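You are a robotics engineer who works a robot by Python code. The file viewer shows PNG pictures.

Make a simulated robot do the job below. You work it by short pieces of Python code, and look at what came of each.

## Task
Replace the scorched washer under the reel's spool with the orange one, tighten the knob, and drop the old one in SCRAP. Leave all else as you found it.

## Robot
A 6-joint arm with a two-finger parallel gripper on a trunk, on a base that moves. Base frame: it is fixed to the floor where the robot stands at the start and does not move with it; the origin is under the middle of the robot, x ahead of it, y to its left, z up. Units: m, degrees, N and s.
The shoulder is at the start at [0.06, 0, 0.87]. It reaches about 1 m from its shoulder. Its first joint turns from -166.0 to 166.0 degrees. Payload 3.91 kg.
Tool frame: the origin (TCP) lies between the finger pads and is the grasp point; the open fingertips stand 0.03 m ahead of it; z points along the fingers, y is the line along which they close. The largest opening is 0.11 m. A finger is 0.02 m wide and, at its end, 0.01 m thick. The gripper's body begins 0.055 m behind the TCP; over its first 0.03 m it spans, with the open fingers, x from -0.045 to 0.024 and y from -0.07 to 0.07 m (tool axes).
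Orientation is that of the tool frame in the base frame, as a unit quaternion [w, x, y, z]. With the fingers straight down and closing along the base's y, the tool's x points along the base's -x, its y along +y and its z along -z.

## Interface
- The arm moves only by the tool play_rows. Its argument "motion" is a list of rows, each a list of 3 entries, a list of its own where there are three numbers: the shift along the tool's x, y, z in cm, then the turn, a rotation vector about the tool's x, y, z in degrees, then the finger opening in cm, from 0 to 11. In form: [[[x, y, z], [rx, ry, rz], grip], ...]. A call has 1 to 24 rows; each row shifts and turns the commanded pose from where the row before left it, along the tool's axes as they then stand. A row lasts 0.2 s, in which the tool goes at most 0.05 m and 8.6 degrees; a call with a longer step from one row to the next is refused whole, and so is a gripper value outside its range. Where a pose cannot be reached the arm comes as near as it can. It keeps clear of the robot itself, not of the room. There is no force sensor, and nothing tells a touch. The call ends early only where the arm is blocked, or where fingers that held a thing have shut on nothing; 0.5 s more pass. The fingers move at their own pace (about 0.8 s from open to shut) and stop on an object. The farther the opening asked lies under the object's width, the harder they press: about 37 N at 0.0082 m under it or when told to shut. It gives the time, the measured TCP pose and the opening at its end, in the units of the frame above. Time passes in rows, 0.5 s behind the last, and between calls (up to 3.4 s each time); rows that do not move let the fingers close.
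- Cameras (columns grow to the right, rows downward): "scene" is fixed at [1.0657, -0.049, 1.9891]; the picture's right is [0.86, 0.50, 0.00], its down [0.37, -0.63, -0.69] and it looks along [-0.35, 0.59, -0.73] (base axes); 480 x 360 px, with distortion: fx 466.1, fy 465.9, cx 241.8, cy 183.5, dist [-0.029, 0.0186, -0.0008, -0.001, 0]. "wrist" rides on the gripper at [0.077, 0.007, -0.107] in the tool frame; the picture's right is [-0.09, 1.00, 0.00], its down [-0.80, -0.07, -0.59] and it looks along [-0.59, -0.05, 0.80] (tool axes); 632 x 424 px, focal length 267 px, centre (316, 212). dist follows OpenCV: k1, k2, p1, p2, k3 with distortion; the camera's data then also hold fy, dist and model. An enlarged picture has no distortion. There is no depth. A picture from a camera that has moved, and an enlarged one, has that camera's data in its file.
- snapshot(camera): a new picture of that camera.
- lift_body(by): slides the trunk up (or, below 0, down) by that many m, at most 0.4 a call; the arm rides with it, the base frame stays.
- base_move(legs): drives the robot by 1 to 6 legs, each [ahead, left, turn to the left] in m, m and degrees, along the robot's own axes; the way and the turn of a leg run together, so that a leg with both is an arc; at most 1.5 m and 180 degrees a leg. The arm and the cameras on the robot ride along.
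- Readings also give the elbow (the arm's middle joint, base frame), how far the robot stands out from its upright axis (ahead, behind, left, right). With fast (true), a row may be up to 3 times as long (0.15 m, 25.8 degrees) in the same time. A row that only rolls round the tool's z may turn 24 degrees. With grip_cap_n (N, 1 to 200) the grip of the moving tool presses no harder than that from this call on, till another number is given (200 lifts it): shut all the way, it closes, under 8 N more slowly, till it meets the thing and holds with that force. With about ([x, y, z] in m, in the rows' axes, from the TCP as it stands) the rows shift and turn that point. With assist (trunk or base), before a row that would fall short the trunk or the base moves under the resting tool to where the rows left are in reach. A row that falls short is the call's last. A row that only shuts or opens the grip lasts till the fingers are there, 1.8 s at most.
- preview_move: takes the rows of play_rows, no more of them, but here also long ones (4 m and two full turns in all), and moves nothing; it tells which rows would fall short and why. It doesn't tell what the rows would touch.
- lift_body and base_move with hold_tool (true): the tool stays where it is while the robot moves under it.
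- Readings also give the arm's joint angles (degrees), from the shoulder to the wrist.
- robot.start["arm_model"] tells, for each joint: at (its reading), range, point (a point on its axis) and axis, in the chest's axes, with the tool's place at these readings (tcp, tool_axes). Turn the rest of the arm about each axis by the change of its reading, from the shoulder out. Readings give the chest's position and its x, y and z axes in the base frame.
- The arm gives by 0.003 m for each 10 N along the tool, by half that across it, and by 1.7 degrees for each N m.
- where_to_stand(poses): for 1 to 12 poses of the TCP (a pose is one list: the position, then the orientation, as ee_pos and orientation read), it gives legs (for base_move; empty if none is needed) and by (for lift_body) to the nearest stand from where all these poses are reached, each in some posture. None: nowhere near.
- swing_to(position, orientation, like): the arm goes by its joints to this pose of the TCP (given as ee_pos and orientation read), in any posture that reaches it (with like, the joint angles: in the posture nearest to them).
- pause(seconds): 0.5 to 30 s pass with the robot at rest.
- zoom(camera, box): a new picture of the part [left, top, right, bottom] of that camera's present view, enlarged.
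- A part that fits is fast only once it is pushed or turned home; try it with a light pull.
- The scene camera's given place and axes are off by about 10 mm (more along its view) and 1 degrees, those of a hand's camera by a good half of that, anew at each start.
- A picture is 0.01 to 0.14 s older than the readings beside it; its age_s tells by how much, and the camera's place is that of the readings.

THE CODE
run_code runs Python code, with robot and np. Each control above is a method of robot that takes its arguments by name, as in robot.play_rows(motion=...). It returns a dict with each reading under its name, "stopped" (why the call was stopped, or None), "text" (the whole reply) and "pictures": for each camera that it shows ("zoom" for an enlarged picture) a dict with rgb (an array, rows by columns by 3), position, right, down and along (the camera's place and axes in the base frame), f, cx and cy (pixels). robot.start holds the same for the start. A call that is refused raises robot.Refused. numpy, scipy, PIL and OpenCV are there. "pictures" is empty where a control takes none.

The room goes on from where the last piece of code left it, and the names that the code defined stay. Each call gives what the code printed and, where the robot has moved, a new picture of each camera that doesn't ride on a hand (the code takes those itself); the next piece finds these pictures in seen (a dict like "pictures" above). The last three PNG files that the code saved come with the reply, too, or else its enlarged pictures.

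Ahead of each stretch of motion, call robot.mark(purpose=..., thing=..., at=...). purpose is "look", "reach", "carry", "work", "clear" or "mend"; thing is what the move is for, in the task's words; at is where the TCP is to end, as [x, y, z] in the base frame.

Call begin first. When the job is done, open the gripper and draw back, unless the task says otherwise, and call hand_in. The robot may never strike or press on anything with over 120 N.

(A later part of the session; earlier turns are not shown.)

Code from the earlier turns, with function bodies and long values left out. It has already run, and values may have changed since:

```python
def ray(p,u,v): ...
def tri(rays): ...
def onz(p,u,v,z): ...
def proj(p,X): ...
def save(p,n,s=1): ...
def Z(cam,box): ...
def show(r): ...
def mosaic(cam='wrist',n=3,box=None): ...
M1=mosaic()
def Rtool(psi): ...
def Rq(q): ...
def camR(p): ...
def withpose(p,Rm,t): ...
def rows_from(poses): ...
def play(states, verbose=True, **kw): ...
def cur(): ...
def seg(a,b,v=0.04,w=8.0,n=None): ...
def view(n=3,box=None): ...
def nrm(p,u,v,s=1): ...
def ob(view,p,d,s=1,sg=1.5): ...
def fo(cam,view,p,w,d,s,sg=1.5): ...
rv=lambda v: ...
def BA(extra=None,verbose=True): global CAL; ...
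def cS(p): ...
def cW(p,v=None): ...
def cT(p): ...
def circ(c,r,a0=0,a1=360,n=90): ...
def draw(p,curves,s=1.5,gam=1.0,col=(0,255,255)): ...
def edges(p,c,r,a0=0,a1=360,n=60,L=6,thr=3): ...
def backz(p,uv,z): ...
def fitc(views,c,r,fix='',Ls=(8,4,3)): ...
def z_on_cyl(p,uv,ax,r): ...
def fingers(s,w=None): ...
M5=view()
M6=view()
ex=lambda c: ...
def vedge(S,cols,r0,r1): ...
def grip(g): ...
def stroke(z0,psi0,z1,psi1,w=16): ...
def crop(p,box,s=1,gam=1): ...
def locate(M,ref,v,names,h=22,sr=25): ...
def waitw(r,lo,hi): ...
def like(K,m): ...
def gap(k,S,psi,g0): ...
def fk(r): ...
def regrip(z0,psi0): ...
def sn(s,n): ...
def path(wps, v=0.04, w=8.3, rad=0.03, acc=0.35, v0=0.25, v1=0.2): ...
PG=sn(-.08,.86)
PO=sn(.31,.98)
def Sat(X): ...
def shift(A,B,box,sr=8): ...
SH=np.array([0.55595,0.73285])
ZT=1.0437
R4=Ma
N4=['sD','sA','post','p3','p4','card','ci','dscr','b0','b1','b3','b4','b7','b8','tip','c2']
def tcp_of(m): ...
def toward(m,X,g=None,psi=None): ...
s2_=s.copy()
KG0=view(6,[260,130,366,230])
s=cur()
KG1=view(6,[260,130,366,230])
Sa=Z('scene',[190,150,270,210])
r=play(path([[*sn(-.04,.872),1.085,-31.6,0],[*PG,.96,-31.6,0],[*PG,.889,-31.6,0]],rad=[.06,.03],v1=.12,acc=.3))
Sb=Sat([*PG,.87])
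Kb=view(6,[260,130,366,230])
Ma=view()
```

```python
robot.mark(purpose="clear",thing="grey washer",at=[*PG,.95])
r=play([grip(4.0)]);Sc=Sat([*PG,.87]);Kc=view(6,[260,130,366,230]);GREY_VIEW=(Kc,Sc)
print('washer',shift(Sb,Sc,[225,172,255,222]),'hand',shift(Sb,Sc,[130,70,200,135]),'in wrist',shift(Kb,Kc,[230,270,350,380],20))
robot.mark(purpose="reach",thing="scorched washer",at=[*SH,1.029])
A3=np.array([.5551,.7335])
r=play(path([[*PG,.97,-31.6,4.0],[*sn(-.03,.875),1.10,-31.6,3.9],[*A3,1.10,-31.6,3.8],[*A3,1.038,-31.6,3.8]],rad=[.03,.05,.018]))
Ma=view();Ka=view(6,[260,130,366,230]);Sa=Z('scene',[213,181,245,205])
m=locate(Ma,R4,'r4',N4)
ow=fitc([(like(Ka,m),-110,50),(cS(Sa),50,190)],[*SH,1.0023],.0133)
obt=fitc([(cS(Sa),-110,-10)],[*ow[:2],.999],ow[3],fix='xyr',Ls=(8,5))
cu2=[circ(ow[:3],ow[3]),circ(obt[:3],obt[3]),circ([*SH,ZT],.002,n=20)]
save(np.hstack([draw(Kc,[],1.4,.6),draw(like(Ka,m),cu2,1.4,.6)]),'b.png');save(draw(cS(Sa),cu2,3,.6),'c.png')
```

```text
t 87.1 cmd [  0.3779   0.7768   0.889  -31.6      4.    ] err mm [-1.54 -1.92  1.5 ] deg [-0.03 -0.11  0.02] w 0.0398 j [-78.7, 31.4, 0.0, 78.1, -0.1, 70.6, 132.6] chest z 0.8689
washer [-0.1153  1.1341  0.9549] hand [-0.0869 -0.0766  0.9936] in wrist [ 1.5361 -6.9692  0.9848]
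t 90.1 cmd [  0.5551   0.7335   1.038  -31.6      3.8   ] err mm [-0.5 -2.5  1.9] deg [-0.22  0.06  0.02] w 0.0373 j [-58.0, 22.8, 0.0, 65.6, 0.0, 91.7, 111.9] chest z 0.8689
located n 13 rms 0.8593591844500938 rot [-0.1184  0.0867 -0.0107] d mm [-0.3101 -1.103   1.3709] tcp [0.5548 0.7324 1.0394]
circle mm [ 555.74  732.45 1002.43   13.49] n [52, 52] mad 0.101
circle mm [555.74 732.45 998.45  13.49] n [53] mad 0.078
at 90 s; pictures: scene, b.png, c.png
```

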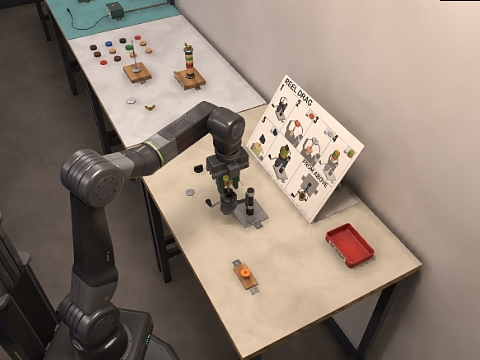

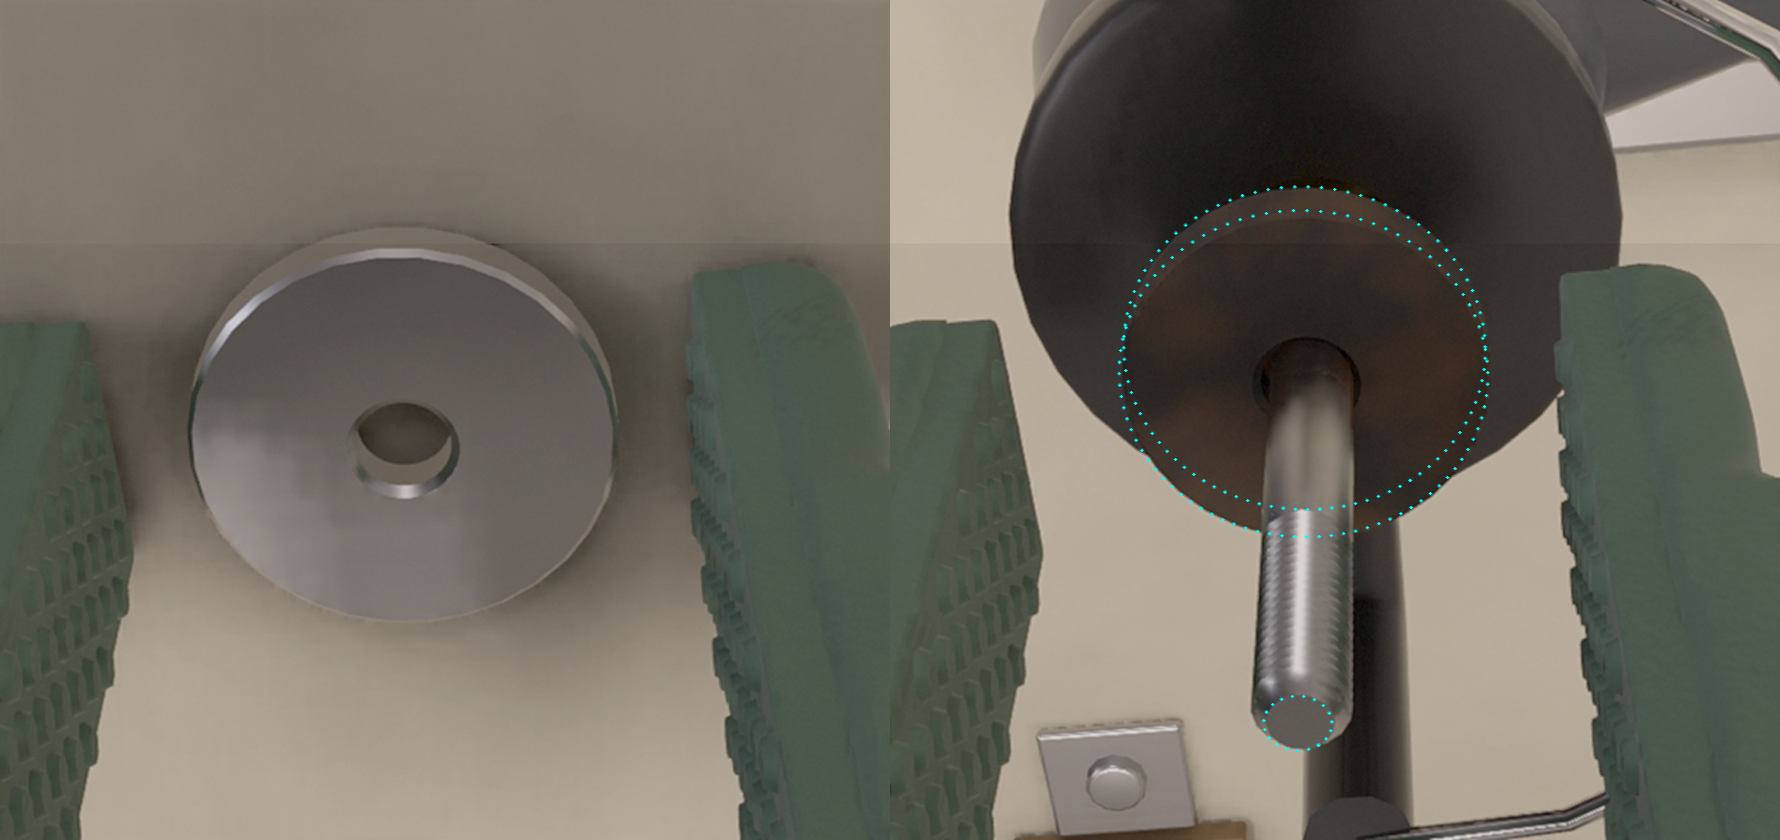

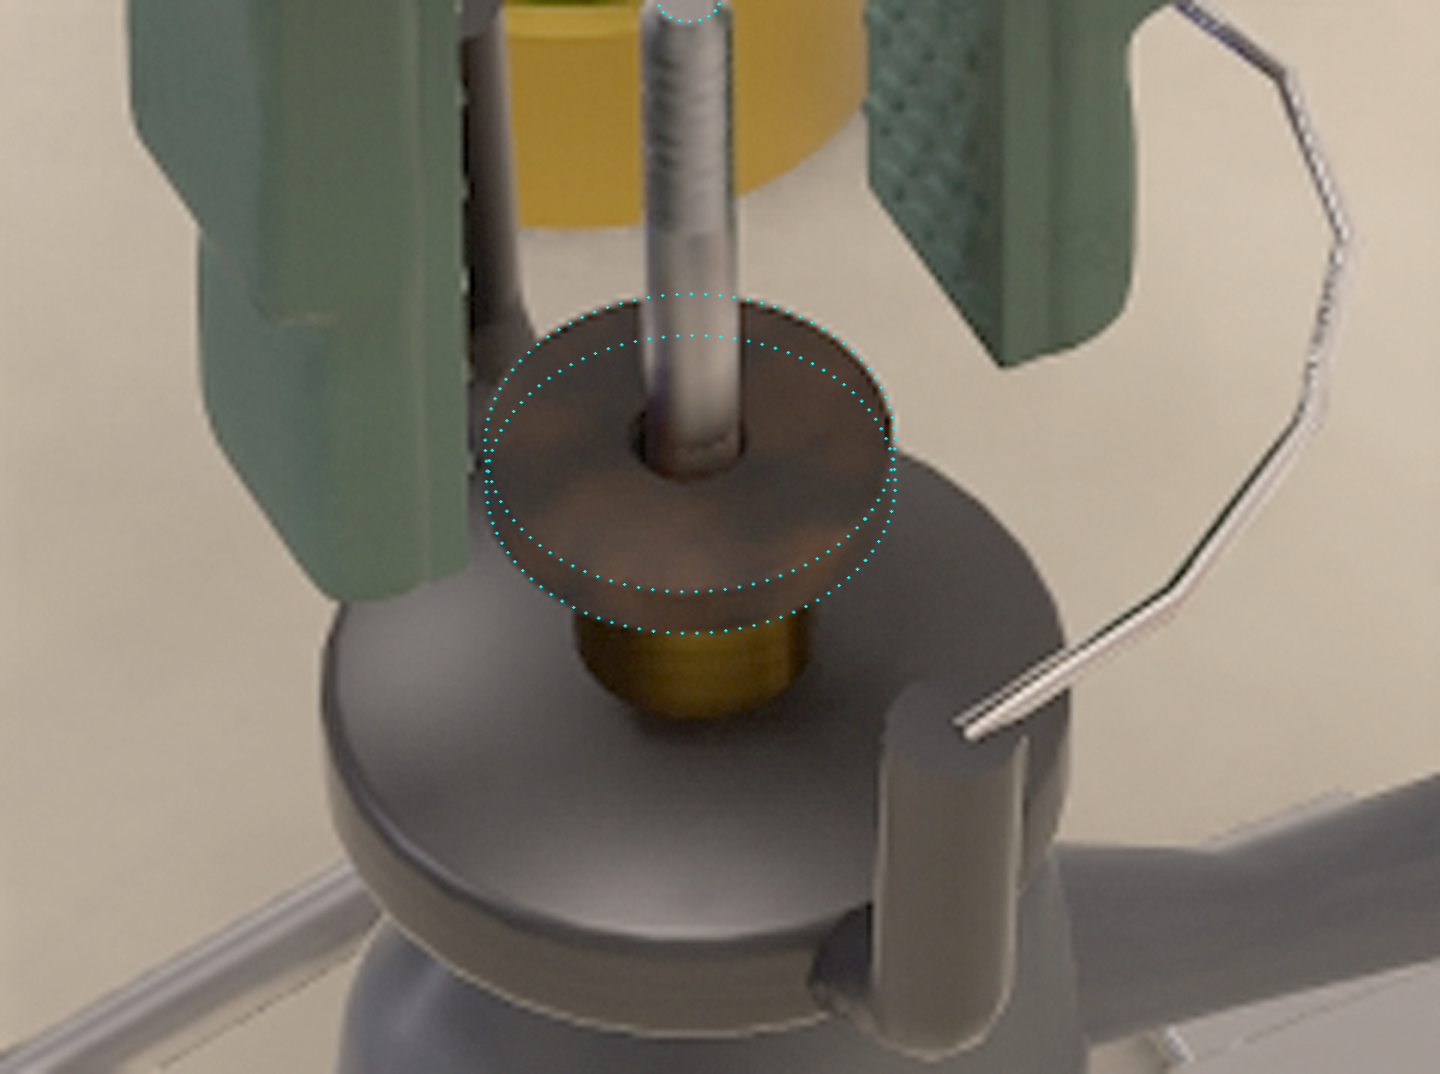

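```python
r=play(seg(cur(),toward(m,[*SH,1.0286],3.6),n=2))
Ma=view();m=locate(Ma,R4,'r4',N4)
e=np.array([*SH,1.0286])-tcp_of(m);print('e',e*1e3)
assert np.abs(e).max()<.0025
s=cur();rows=[]
if np.abs(e).max()>.0007: s[:3]+=e*.8;rows=[s.copy()]
s[4]=0
r=play(rows+[s]);assert .023<r['width']<.028
Ma=view();m=locate(Ma,R4,'r4',N4);KO0=view(6,[260,130,366,230]);zO=tcp_of(m)[2]
robot.mark(purpose="carry",thing="scorched washer",at=[*PO,.888])
s=cur();s[2]=1.090
r=play(path([s],v=.014))
Ma=view();m=locate(Ma,R4,'r4',N4);KO1=view(6,[260,130,366,230]);Sa=Z('scene',[190,150,270,210])
save(np.hstack([draw(k,[],1.4,.6) for k in (KO0,KO1)]),'b.png');save(draw(cS(Sa),[],3,.6),'c.png')
```

```text
t 90.7 cmd [  0.5563   0.734    1.0272 -31.6      3.6   ] err mm [-0.4601 -1.853   2.3709] deg [-0.22  0.06  0.02] w 0.0373 j [-58.0, 23.1, 0.0, 66.9, 0.0, 90.1, 111.8] chest z 0.8702
located n 14 rms 0.6810738547513379 rot [-0.0959  0.0844 -0.0171] d mm [-0.4754 -0.9883  1.1679] tcp [0.5558 0.733  1.0284]
e [ 0.1653 -0.1146  0.203 ]
t 91.5 cmd [  0.5563   0.734    1.0272 -31.6      0.    ] err mm [-0.0601 -1.653   2.7709] deg [-0.22  0.06  0.02] w 0.0255 j [-57.9, 23.2, 0.0, 66.8, 0.0, 90.2, 111.8] chest z 0.8702
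located n 12 rms 0.2746075052784266 rot [-0.1636  0.0549 -0.0431] d mm [-0.1699 -0.8392  1.7296] tcp [0.5561 0.7331 1.029 ]
t 93.6 cmd [  0.5563   0.734    1.09   -31.6      0.    ] err mm [ 0.7399 -0.353   0.1   ] deg [-0.22  0.06  0.02] w 0.0255 j [-57.8, 22.9, 0.0, 57.6, 0.0, 99.6, 111.7] chest z 0.8702
located n 8 rms 0.42128887001595877 rot [-0.224   0.0229 -0.0258] d mm [ 0.9192  0.3577 -0.9682] tcp [0.5572 0.7343 1.089 ]
at 94 s; pictures: scene, b.png, c.png
```

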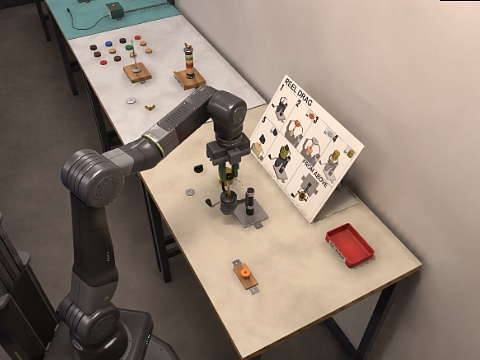

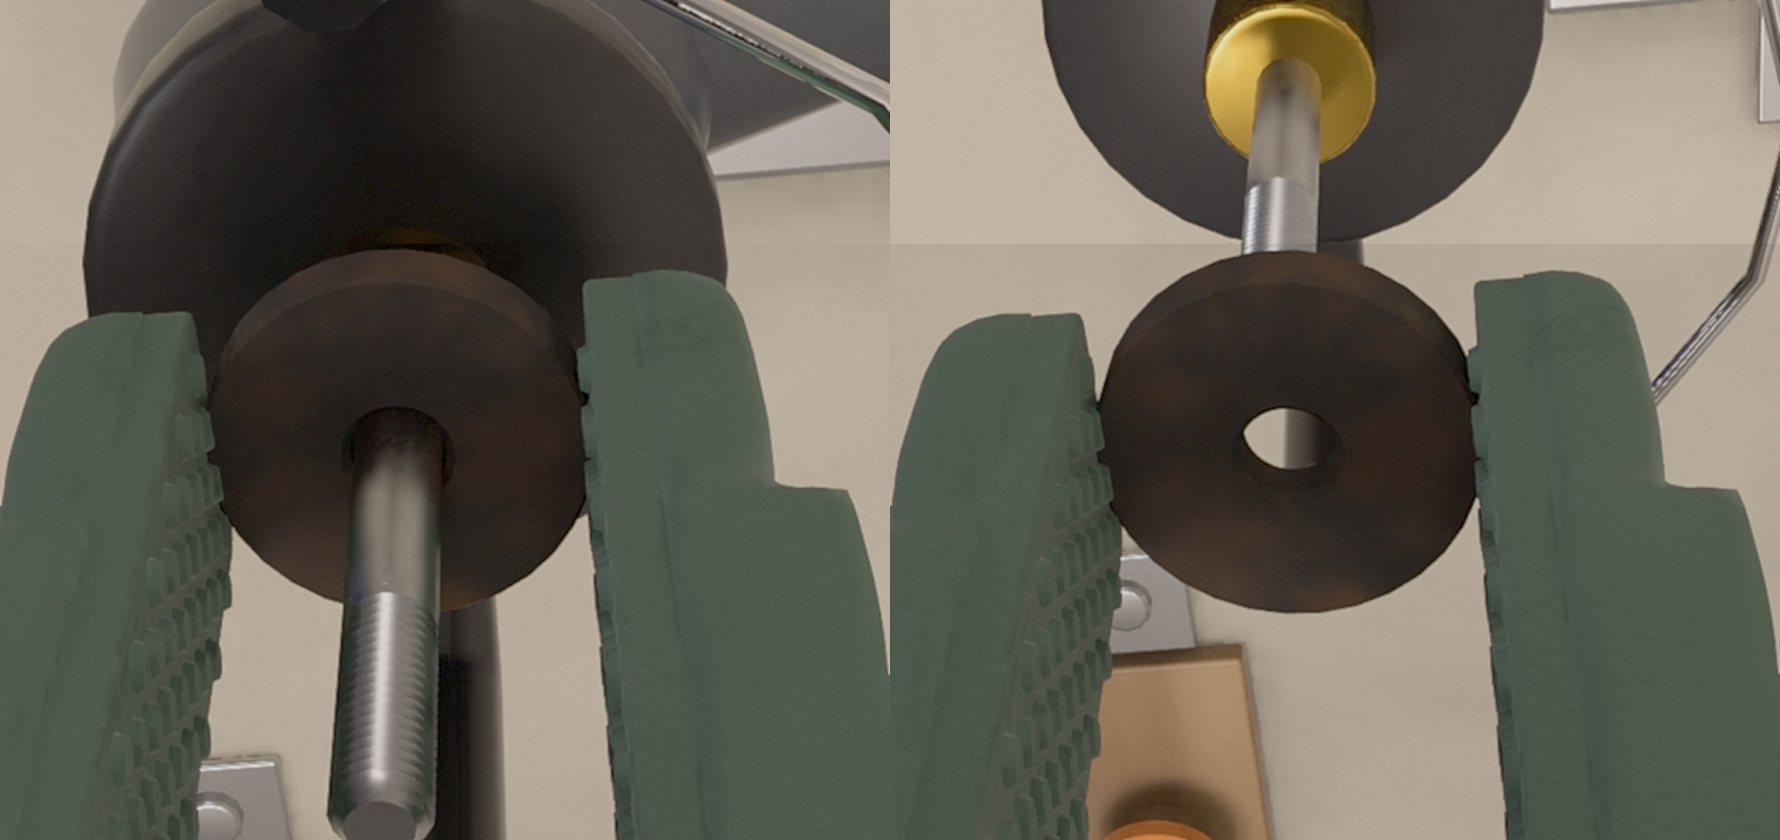

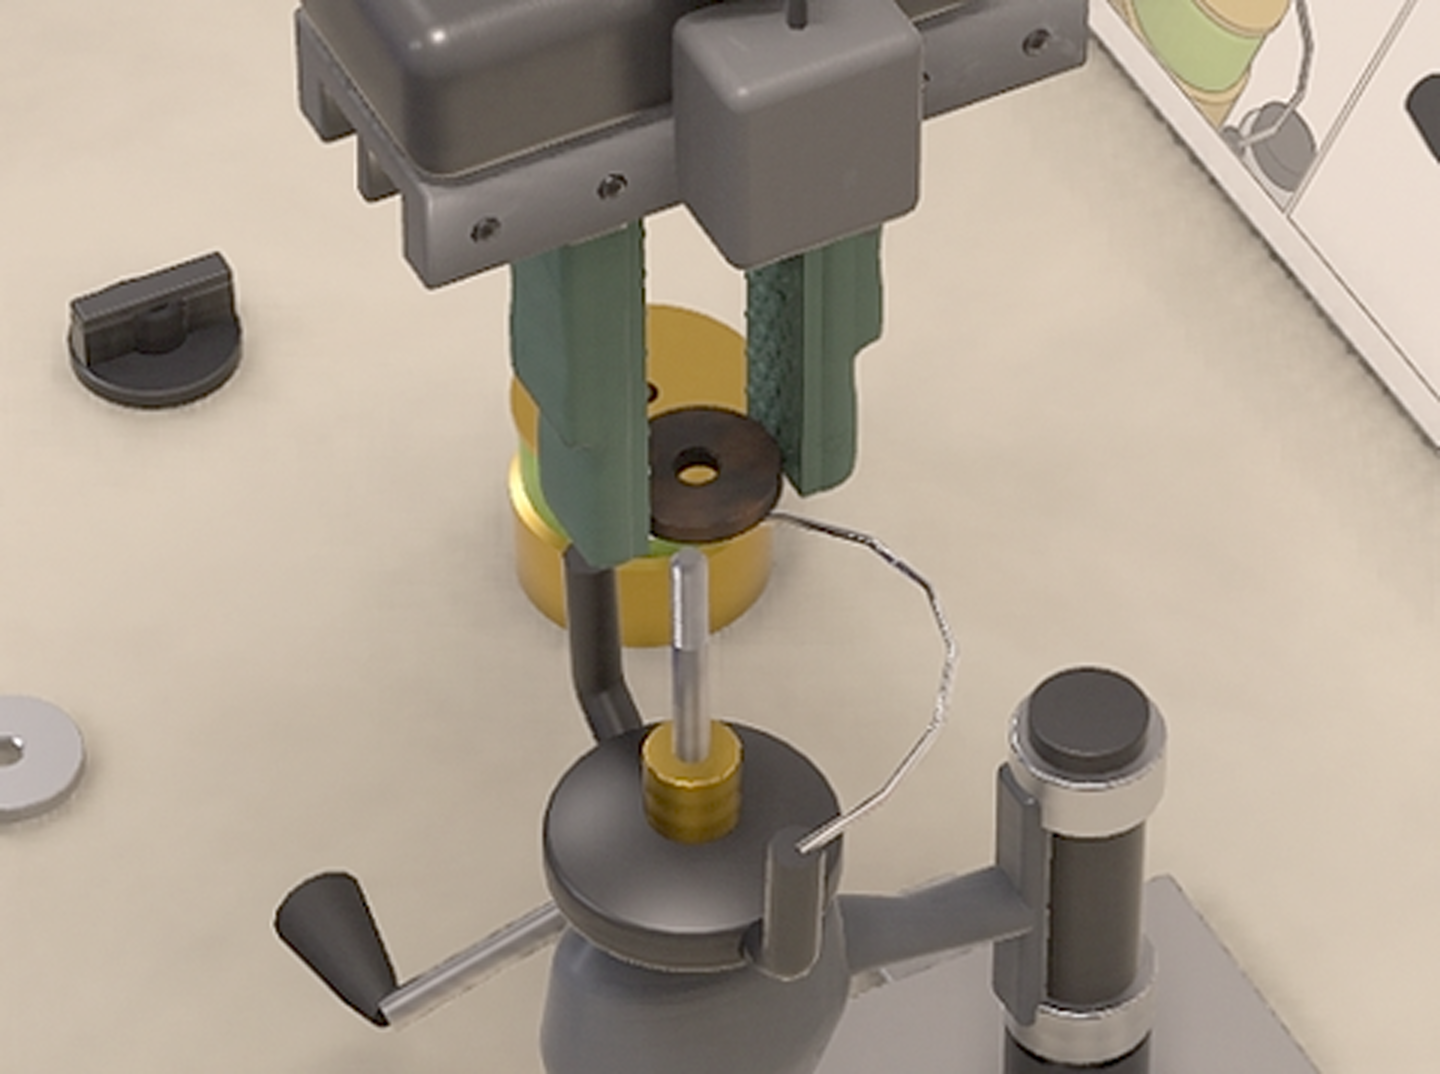

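```python
robot.mark(purpose="carry",thing="scorched washer",at=[*PO,.888])
r=play(path([[*sn(.27,.968),1.085,-31.6,0],[*PO,.96,-31.6,0],[*PO,.888,-31.6,0]],rad=[.06,.03],v1=.12,acc=.3))
Sb=Sat([*PO,.87]);Kb=view(6,[260,130,366,230]);Ma=view()
save(Ma,'a.png',.7);save(np.hstack([draw(k,[],1.4,.6) for k in (KO1,Kb)]),'b.png');save(draw(cS(Sb),[circ([*PO,.856],.0133)],3,.7),'c.png')
So=Z('scene',[229,260,261,284])
nw=fitc([(cW(M5,5),-130,50),(cW(M6,6),-140,10),(cW(M1,1),-140,20),(cS(So),40,200)],[.7018,.5855,.8775],.0133,Ls=(4,3,2))
nb=fitc([(cS(So),-110,-10)],[*nw[:2],nw[2]-.004],nw[3],fix='xyr',Ls=(8,5))
```

```text
t 96.5 cmd [  0.7737   0.677    0.888  -31.6      0.    ] err mm [ 0.23 -1.21  1.4 ] deg [0.   0.   0.02] w 0.0255 j [-32.8, 36.2, 0.0, 70.5, 0.0, 73.3, 86.7] chest z 0.8704
circle mm [701.99 585.47 879.05  13.3 ] n [60, 60, 60, 60] mad 0.082
circle mm [701.99 585.47 874.2   13.3 ] n [60] mad 0.05
at 97 s; pictures: scene, a.png, b.png, c.png
```

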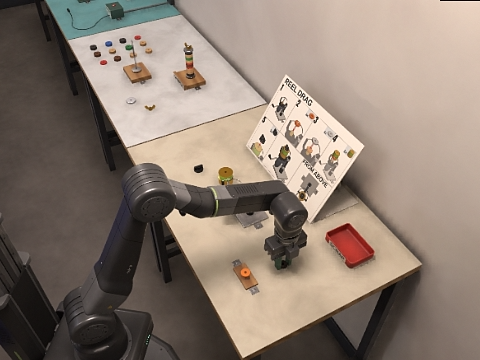

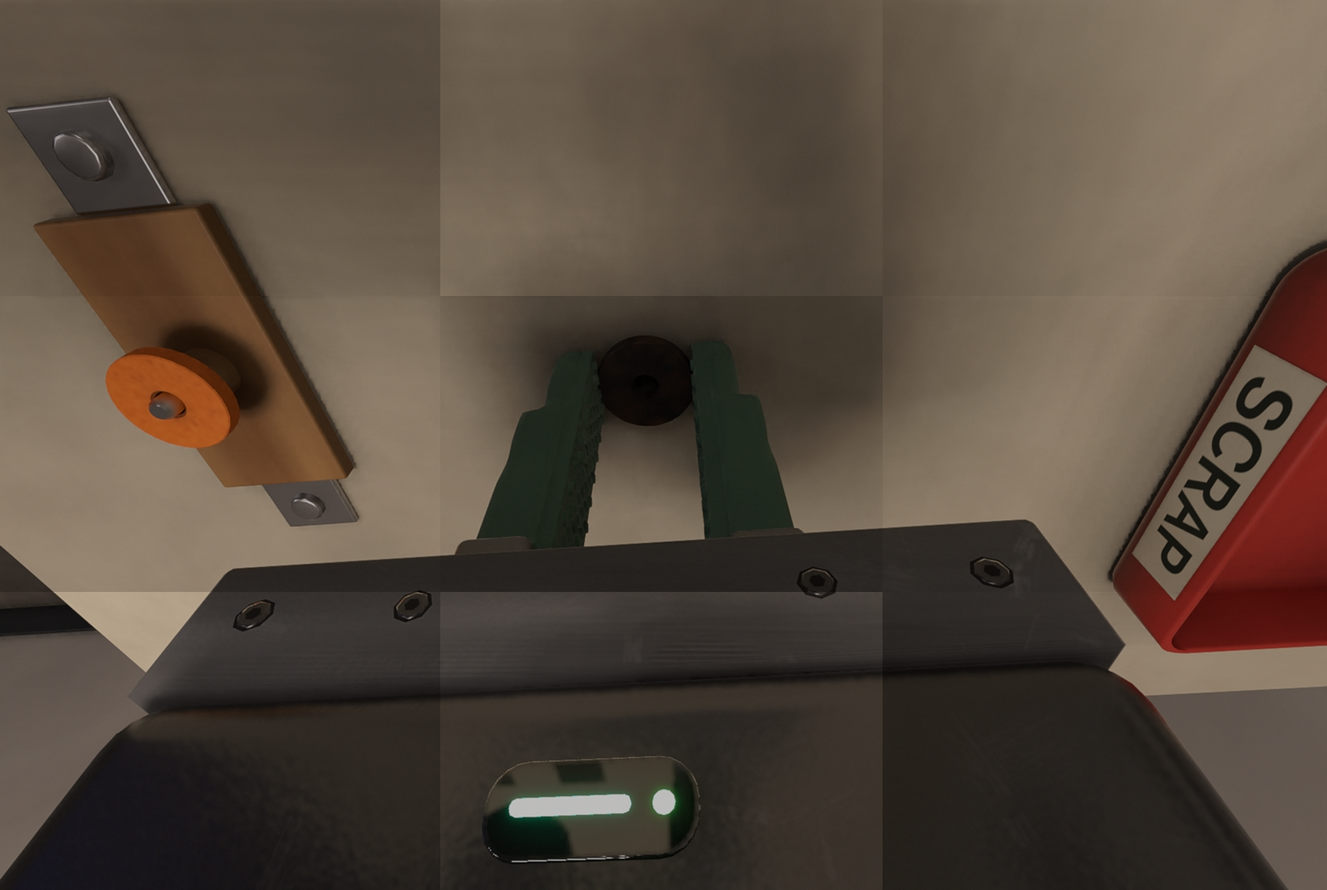

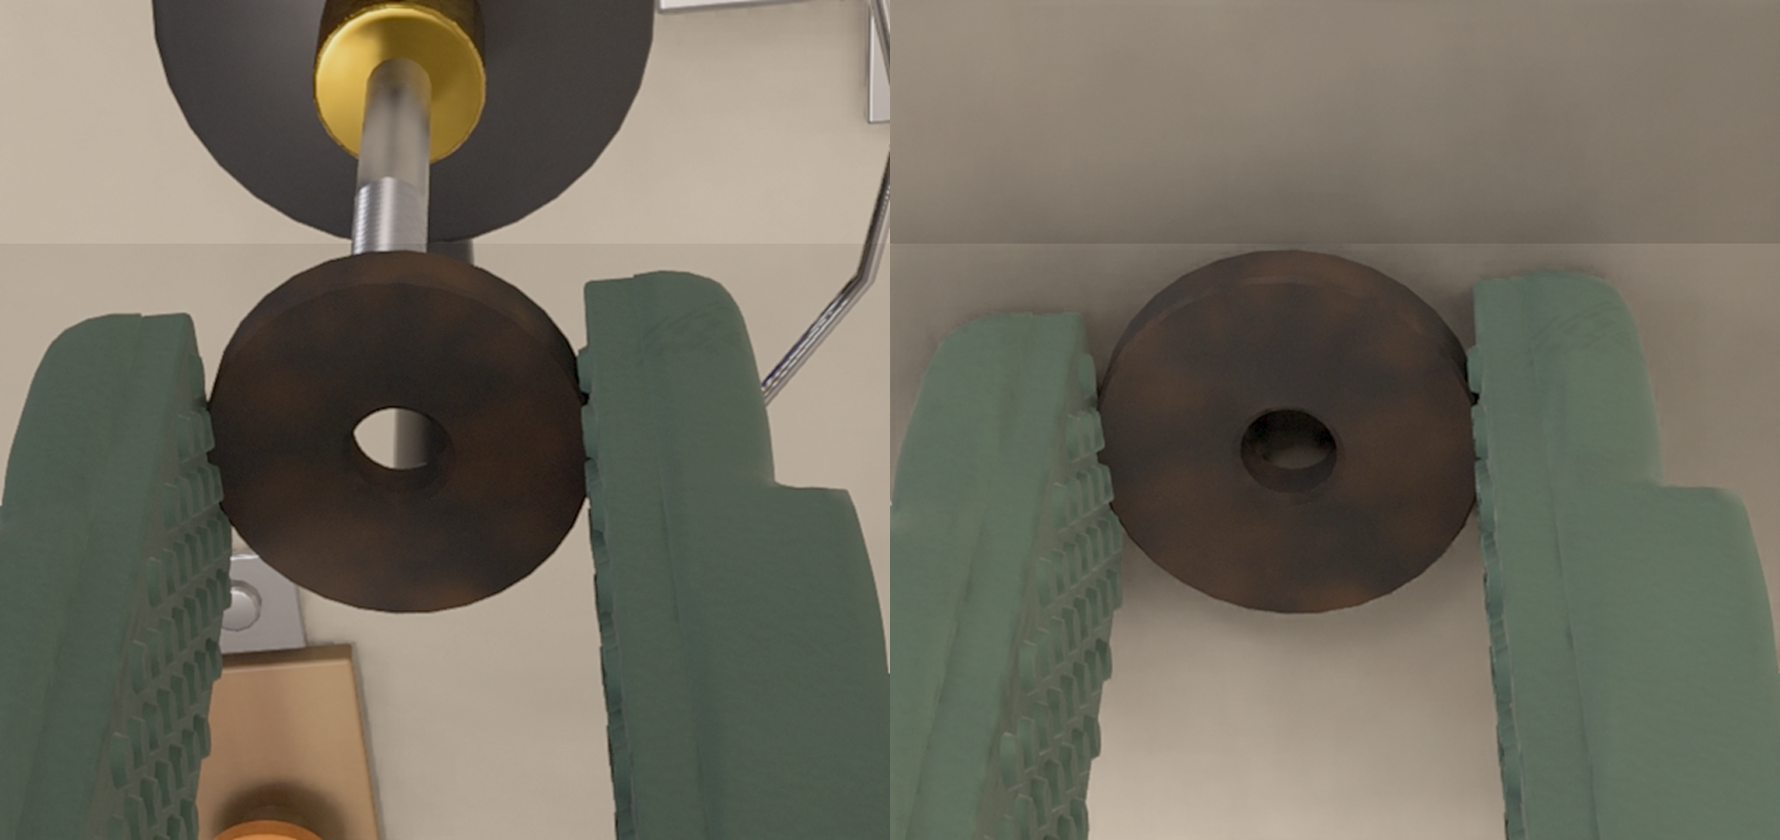

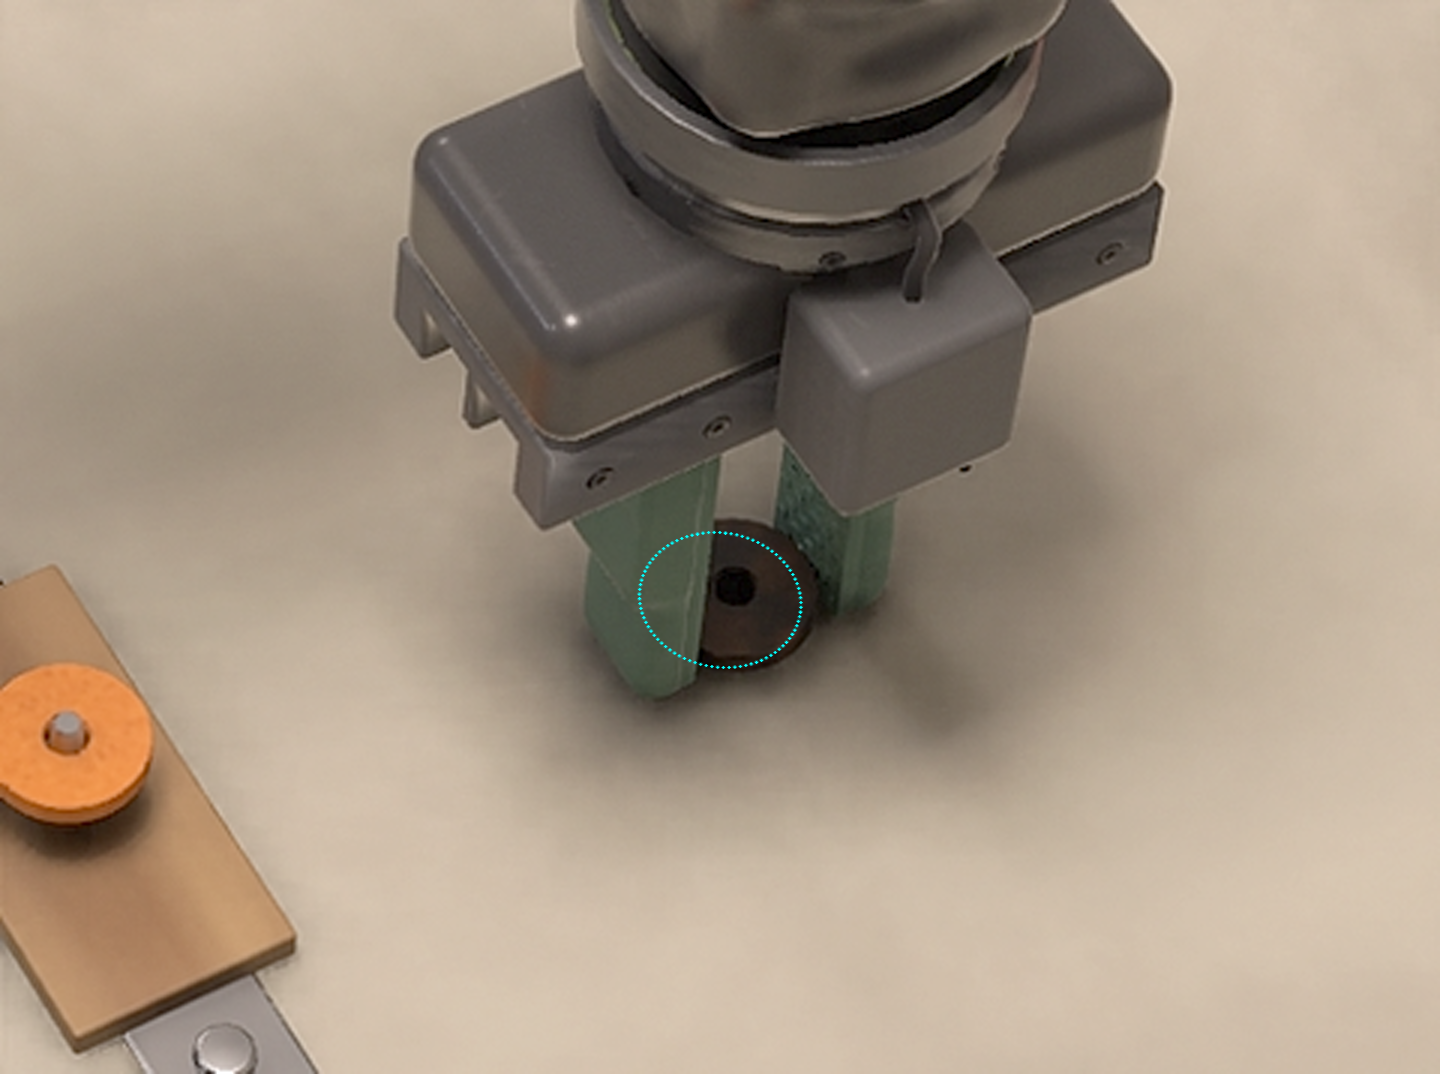

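```python
robot.mark(purpose="clear",thing="scorched washer",at=[*PO,.94])
r=play([grip(3.9)]);Sc=Sat([*PO,.87]);Kc=view(6,[260,130,366,230]);OLD_VIEW=(Kc,Sc)
print('hand',shift(Sb,Sc,[150,70,220,155]),'in wrist',shift(Kb,Kc,[230,165,350,200],20))
robot.mark(purpose="reach",thing="orange washer",at=[*nw[:2],.9026])
B=nw[:2]+[-.001,.0005]
r=play(path([[*PO,.955,-31.6,3.9],[*B,.96,-31.6,3.9],[*B,.913,-31.6,3.9]],rad=[.03,.025],v=.035))
Ma=view();Ka=view(6,[260,130,366,230]);Sa=Sat([*nw[:2],.885])
m=locate(Ma,M5,5,['sA','tA1','tA2','sB','tB1','tB2','peg'])
cu2=[circ(nw[:3],nw[3]),circ(nb[:3],nb[3])]
s=cur();s[:3]=tcp_of(m)
save(draw(m,[[CAL['P'][k] for k in ['sA','tA1','tA2','sB','tB1','tB2','peg']]],1)[:850,500:1400],'a.png');save(draw(like(Ka,m),cu2,1.4,.6),'b.png');save(draw(cS(Sa),cu2+[fingers(s,r['width'])],3,.6),'c.png')
```

```text
t 97.3 cmd [  0.7737   0.677    0.888  -31.6      3.9   ] err mm [ 0.13 -1.31  1.4 ] deg [0.   0.   0.02] w 0.039 j [-32.8, 36.2, 0.0, 70.5, 0.0, 73.3, 86.7] chest z 0.8702
hand [-0.2898  0.1432  0.9859] in wrist [ 4.9711 -5.3809  0.9494]
t 99.7 cmd [  0.701   0.586   0.913 -31.6     3.9  ] err mm [ 2.5109 -2.571  -0.6   ] deg [-0.11  0.03  0.02] w 0.039 j [-33.7, 20.7, 0.0, 89.6, 0.0, 69.7, 87.5] chest z 0.8702
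located n 3 rms 0.18978341971023743 rot [ 0.0593 -0.0038  0.0672] d mm [ 1.46   -2.4019 -1.6894] tcp [0.7024 0.5836 0.9113]
at 100 s; pictures: scene, a.png, b.png, c.png
```

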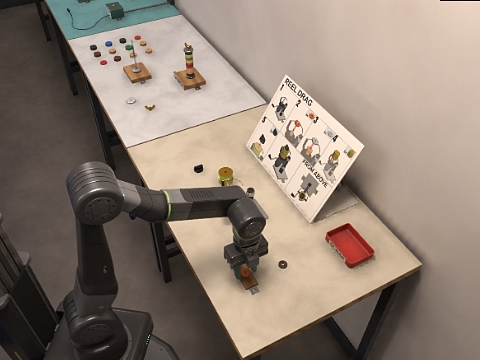

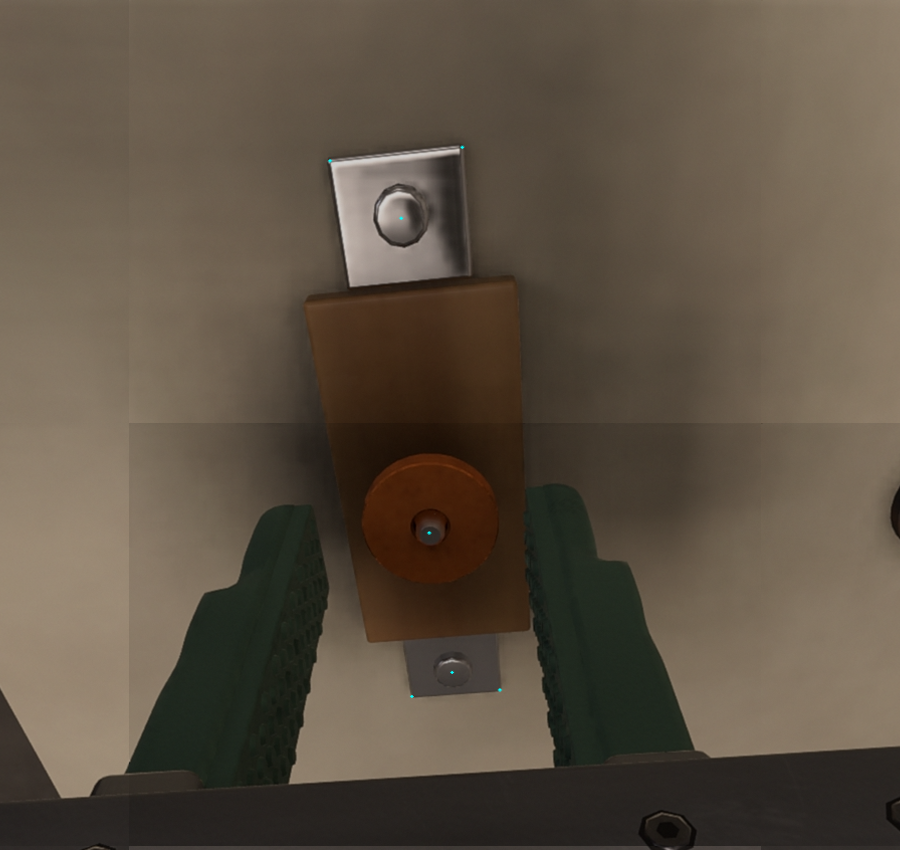

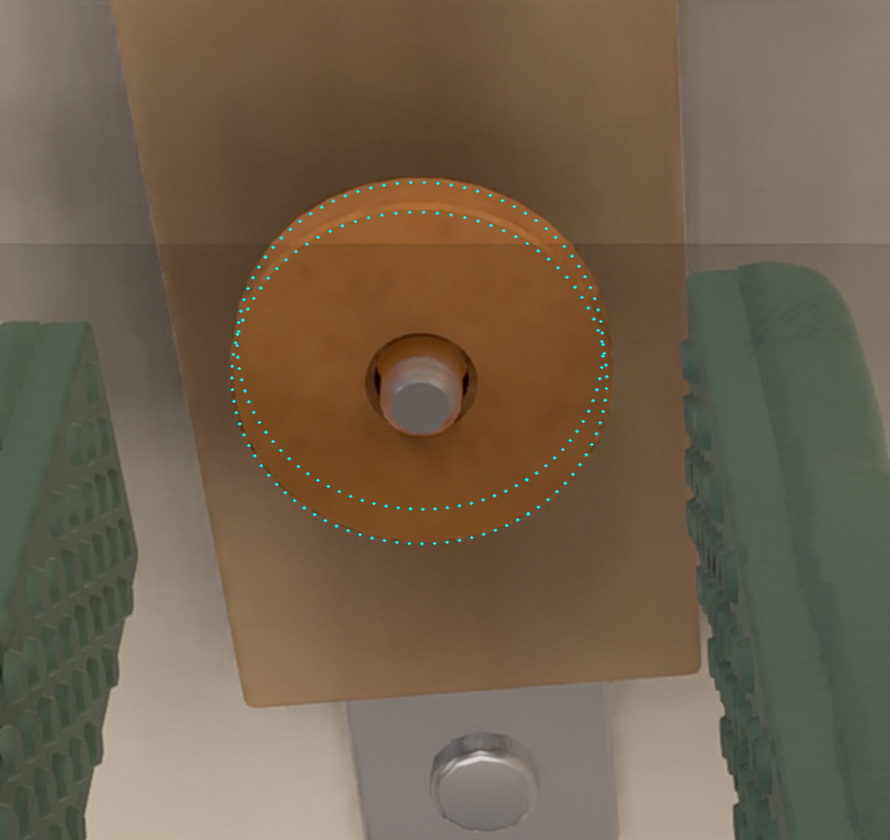

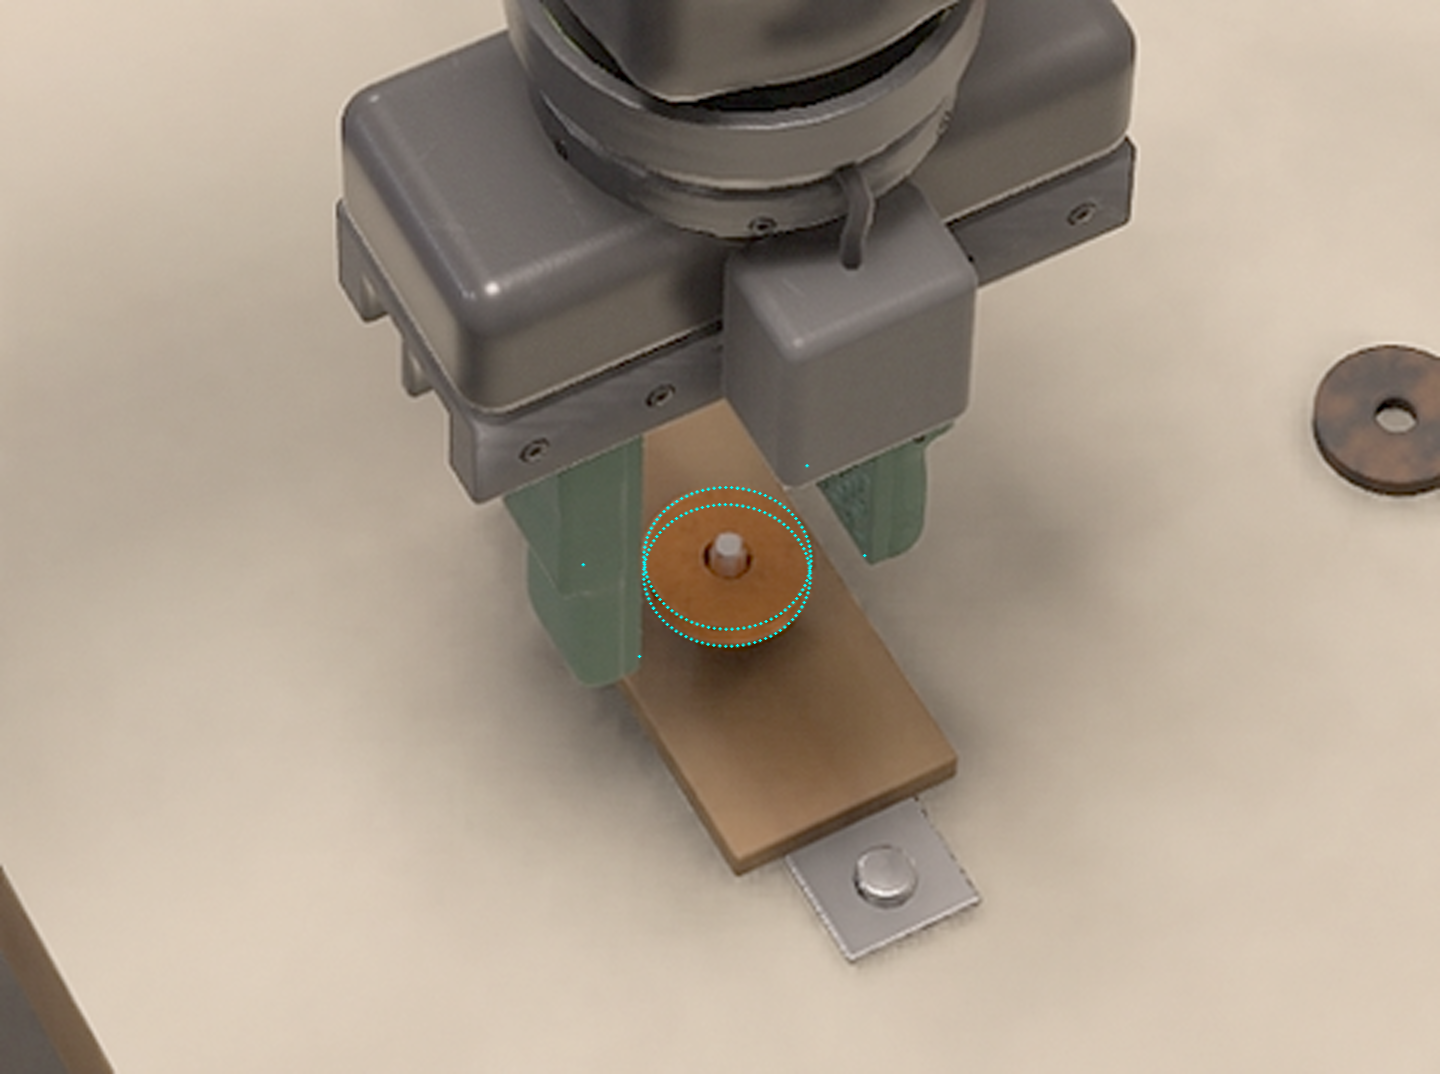

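```python
t_=toward(m,[*nw[:2],.9026],3.6);t_[:3]+=[-.0007,.0004,.0008]
r=play(seg(cur(),t_,n=2)+[np.r_[t_[:4],0]]);assert .023<r['width']<.028
KN0=view(6,[260,130,366,230]);Sa=Sat([*nw[:2],.885])
save(np.hstack([draw(k,[],1.4,.6) for k in (KO1,KN0)]),'b.png');save(draw(cS(Sa),cu2,3,.6),'c.png')
```

```text
t 100.9 cmd [  0.6998   0.5883   0.9051 -31.6      0.    ] err mm [ 2.1709 -2.773   0.9106] deg [-0.33  0.09  0.02] w 0.0251 j [-34.0, 21.5, 0.0, 89.8, 0.0, 68.9, 87.9] chest z 0.8702
at 101 s; pictures: scene, b.png, c.png
```

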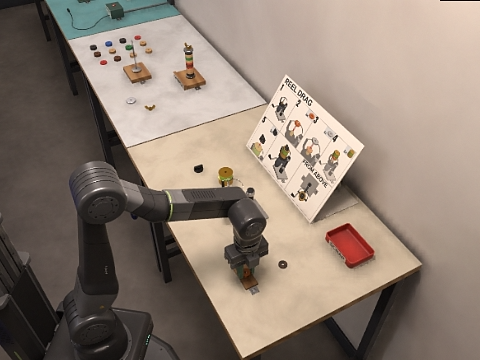

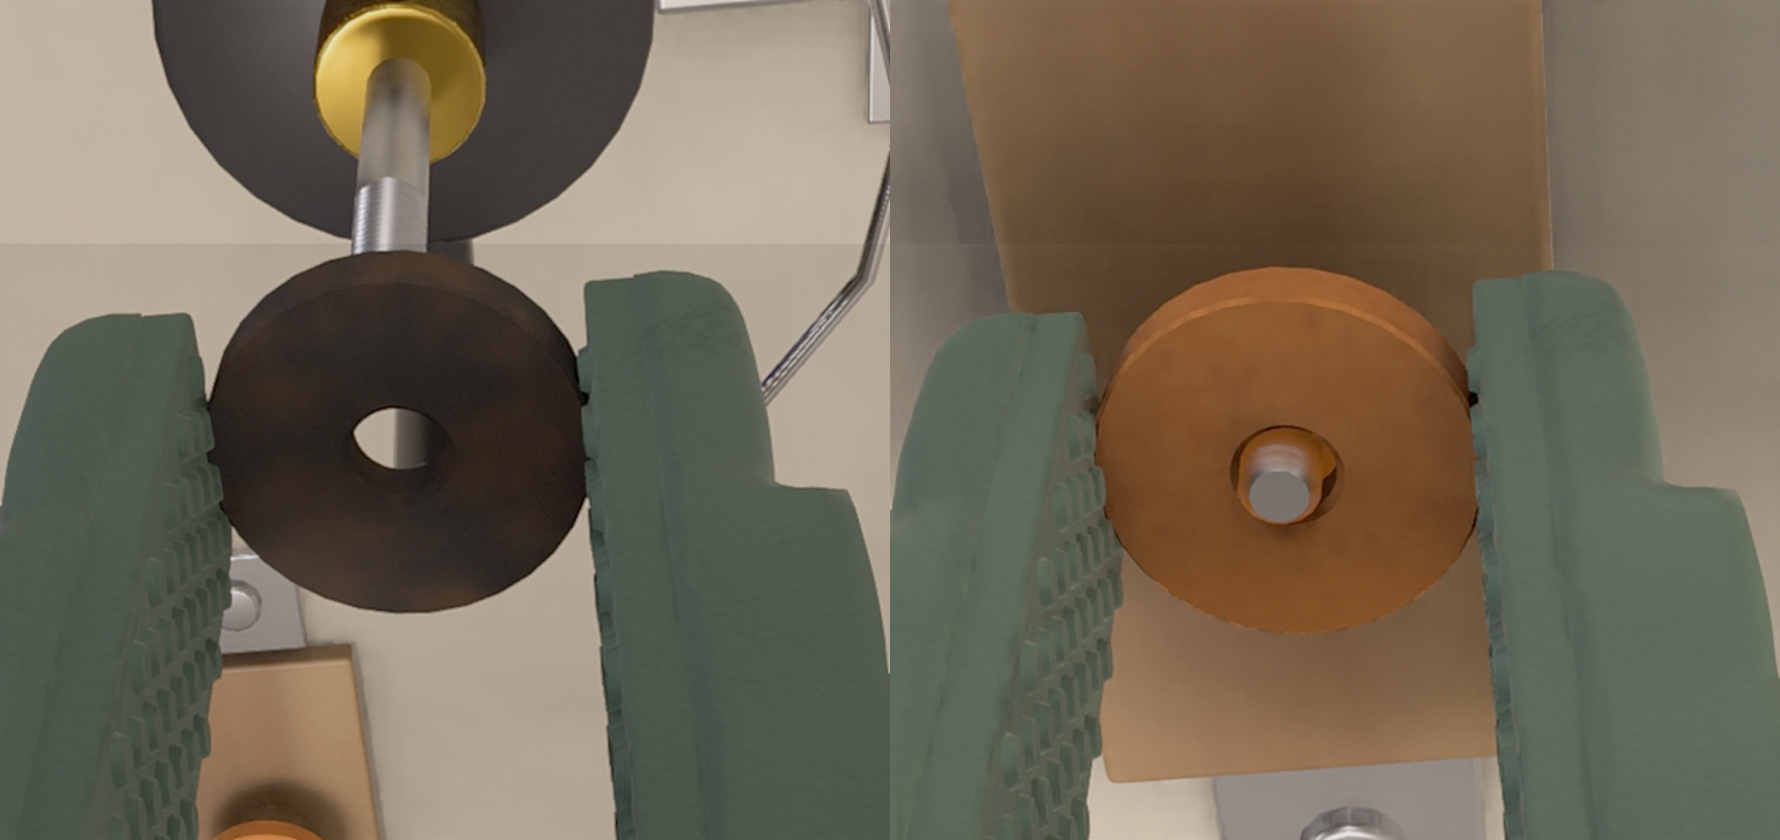

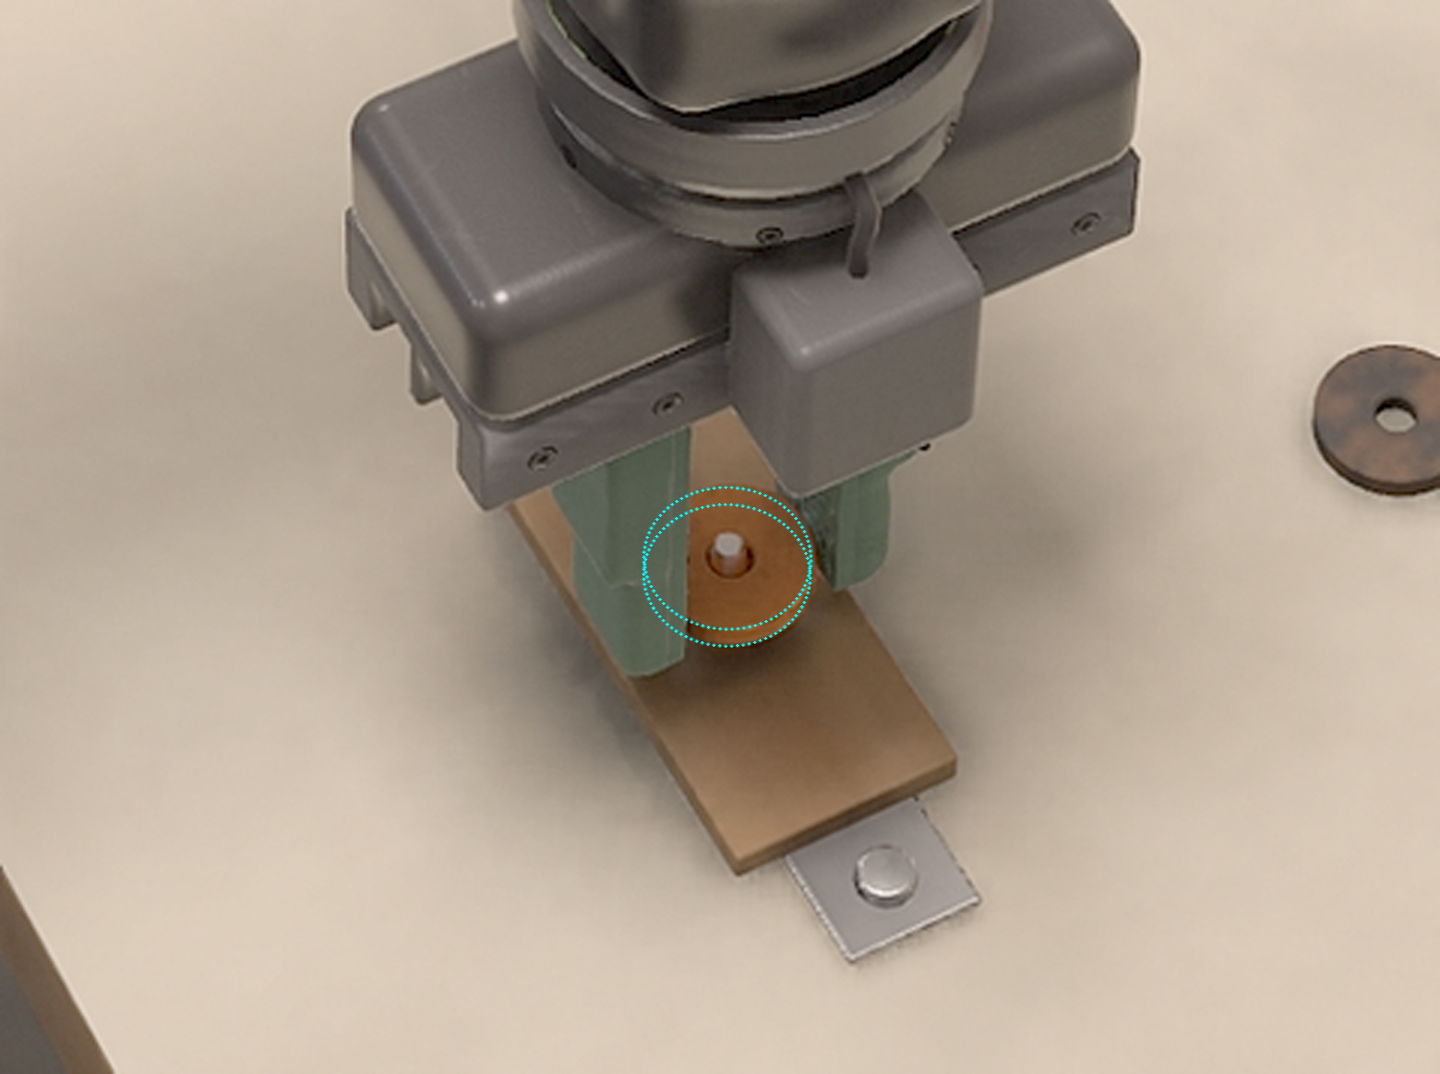

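```python
robot.mark(purpose="carry",thing="orange washer",at=[*SH,1.0275])
s=cur();A3=np.array([.5553,.7338])
r=play(path([[*s[:2],.985,-31.6,0],[*sn(.22,.885),1.112,-31.6,0],[*A3,1.112,-31.6,0],[*A3,1.079,-31.6,0]],rad=[.04,.05,.016],v0=.15,v1=.15,acc=.3))
Ma=view();Ka=view(6,[260,130,366,230]);Sa=Z('scene',[213,168,245,192])
m=locate(Ma,R4,'r4',N4)
def washer(k,S,c,rr,th):
    t=fitc([(k,-85,20),(cS(S),75,170)],c,rr,fix='r',Ls=(14,6,4))
    b=fitc([(k,95,200),(cS(S),-95,-5)],t[:3]-[0,0,th],rr,fix='r',Ls=(8,5,4))
    return t,b
wt,wb=washer(like(Ka,m),Sa,tcp_of(m)-[0,0,.0243],.0133,.0045)
cu2=[circ(wt[:3],wt[3]),circ(wb[:3],wb[3]),circ([*SH,ZT],.002,n=20),circ(wt[:3]+[0,0,.0005],.004,n=30)]
save(draw(like(Ka,m),cu2,2,.6),'b.png');save(draw(cS(Sa),cu2,3,.6),'c.png')
```

```text
t 103.9 cmd [  0.5553   0.7338   1.079  -31.6      0.    ] err mm [ 0.8 -1.4  0.9] deg [-0.25 -0.05  0.02] w 0.0251 j [-57.9, 22.7, 0.0, 59.6, 0.0, 97.9, 111.8] chest z 0.8702
located n 9 rms 0.35113804054724496 rot [-0.1998  0.0581 -0.0042] d mm [ 0.3907 -0.8185 -0.3226] tcp [0.5557 0.733  1.0787]
circle mm [ 556.12  732.9  1055.37   13.3 ] n [60, 57] mad 0.04
circle mm [ 555.82  732.35 1050.82   13.3 ] n [60, 60] mad 0.102
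at 104 s; pictures: scene, b.png, c.png
```

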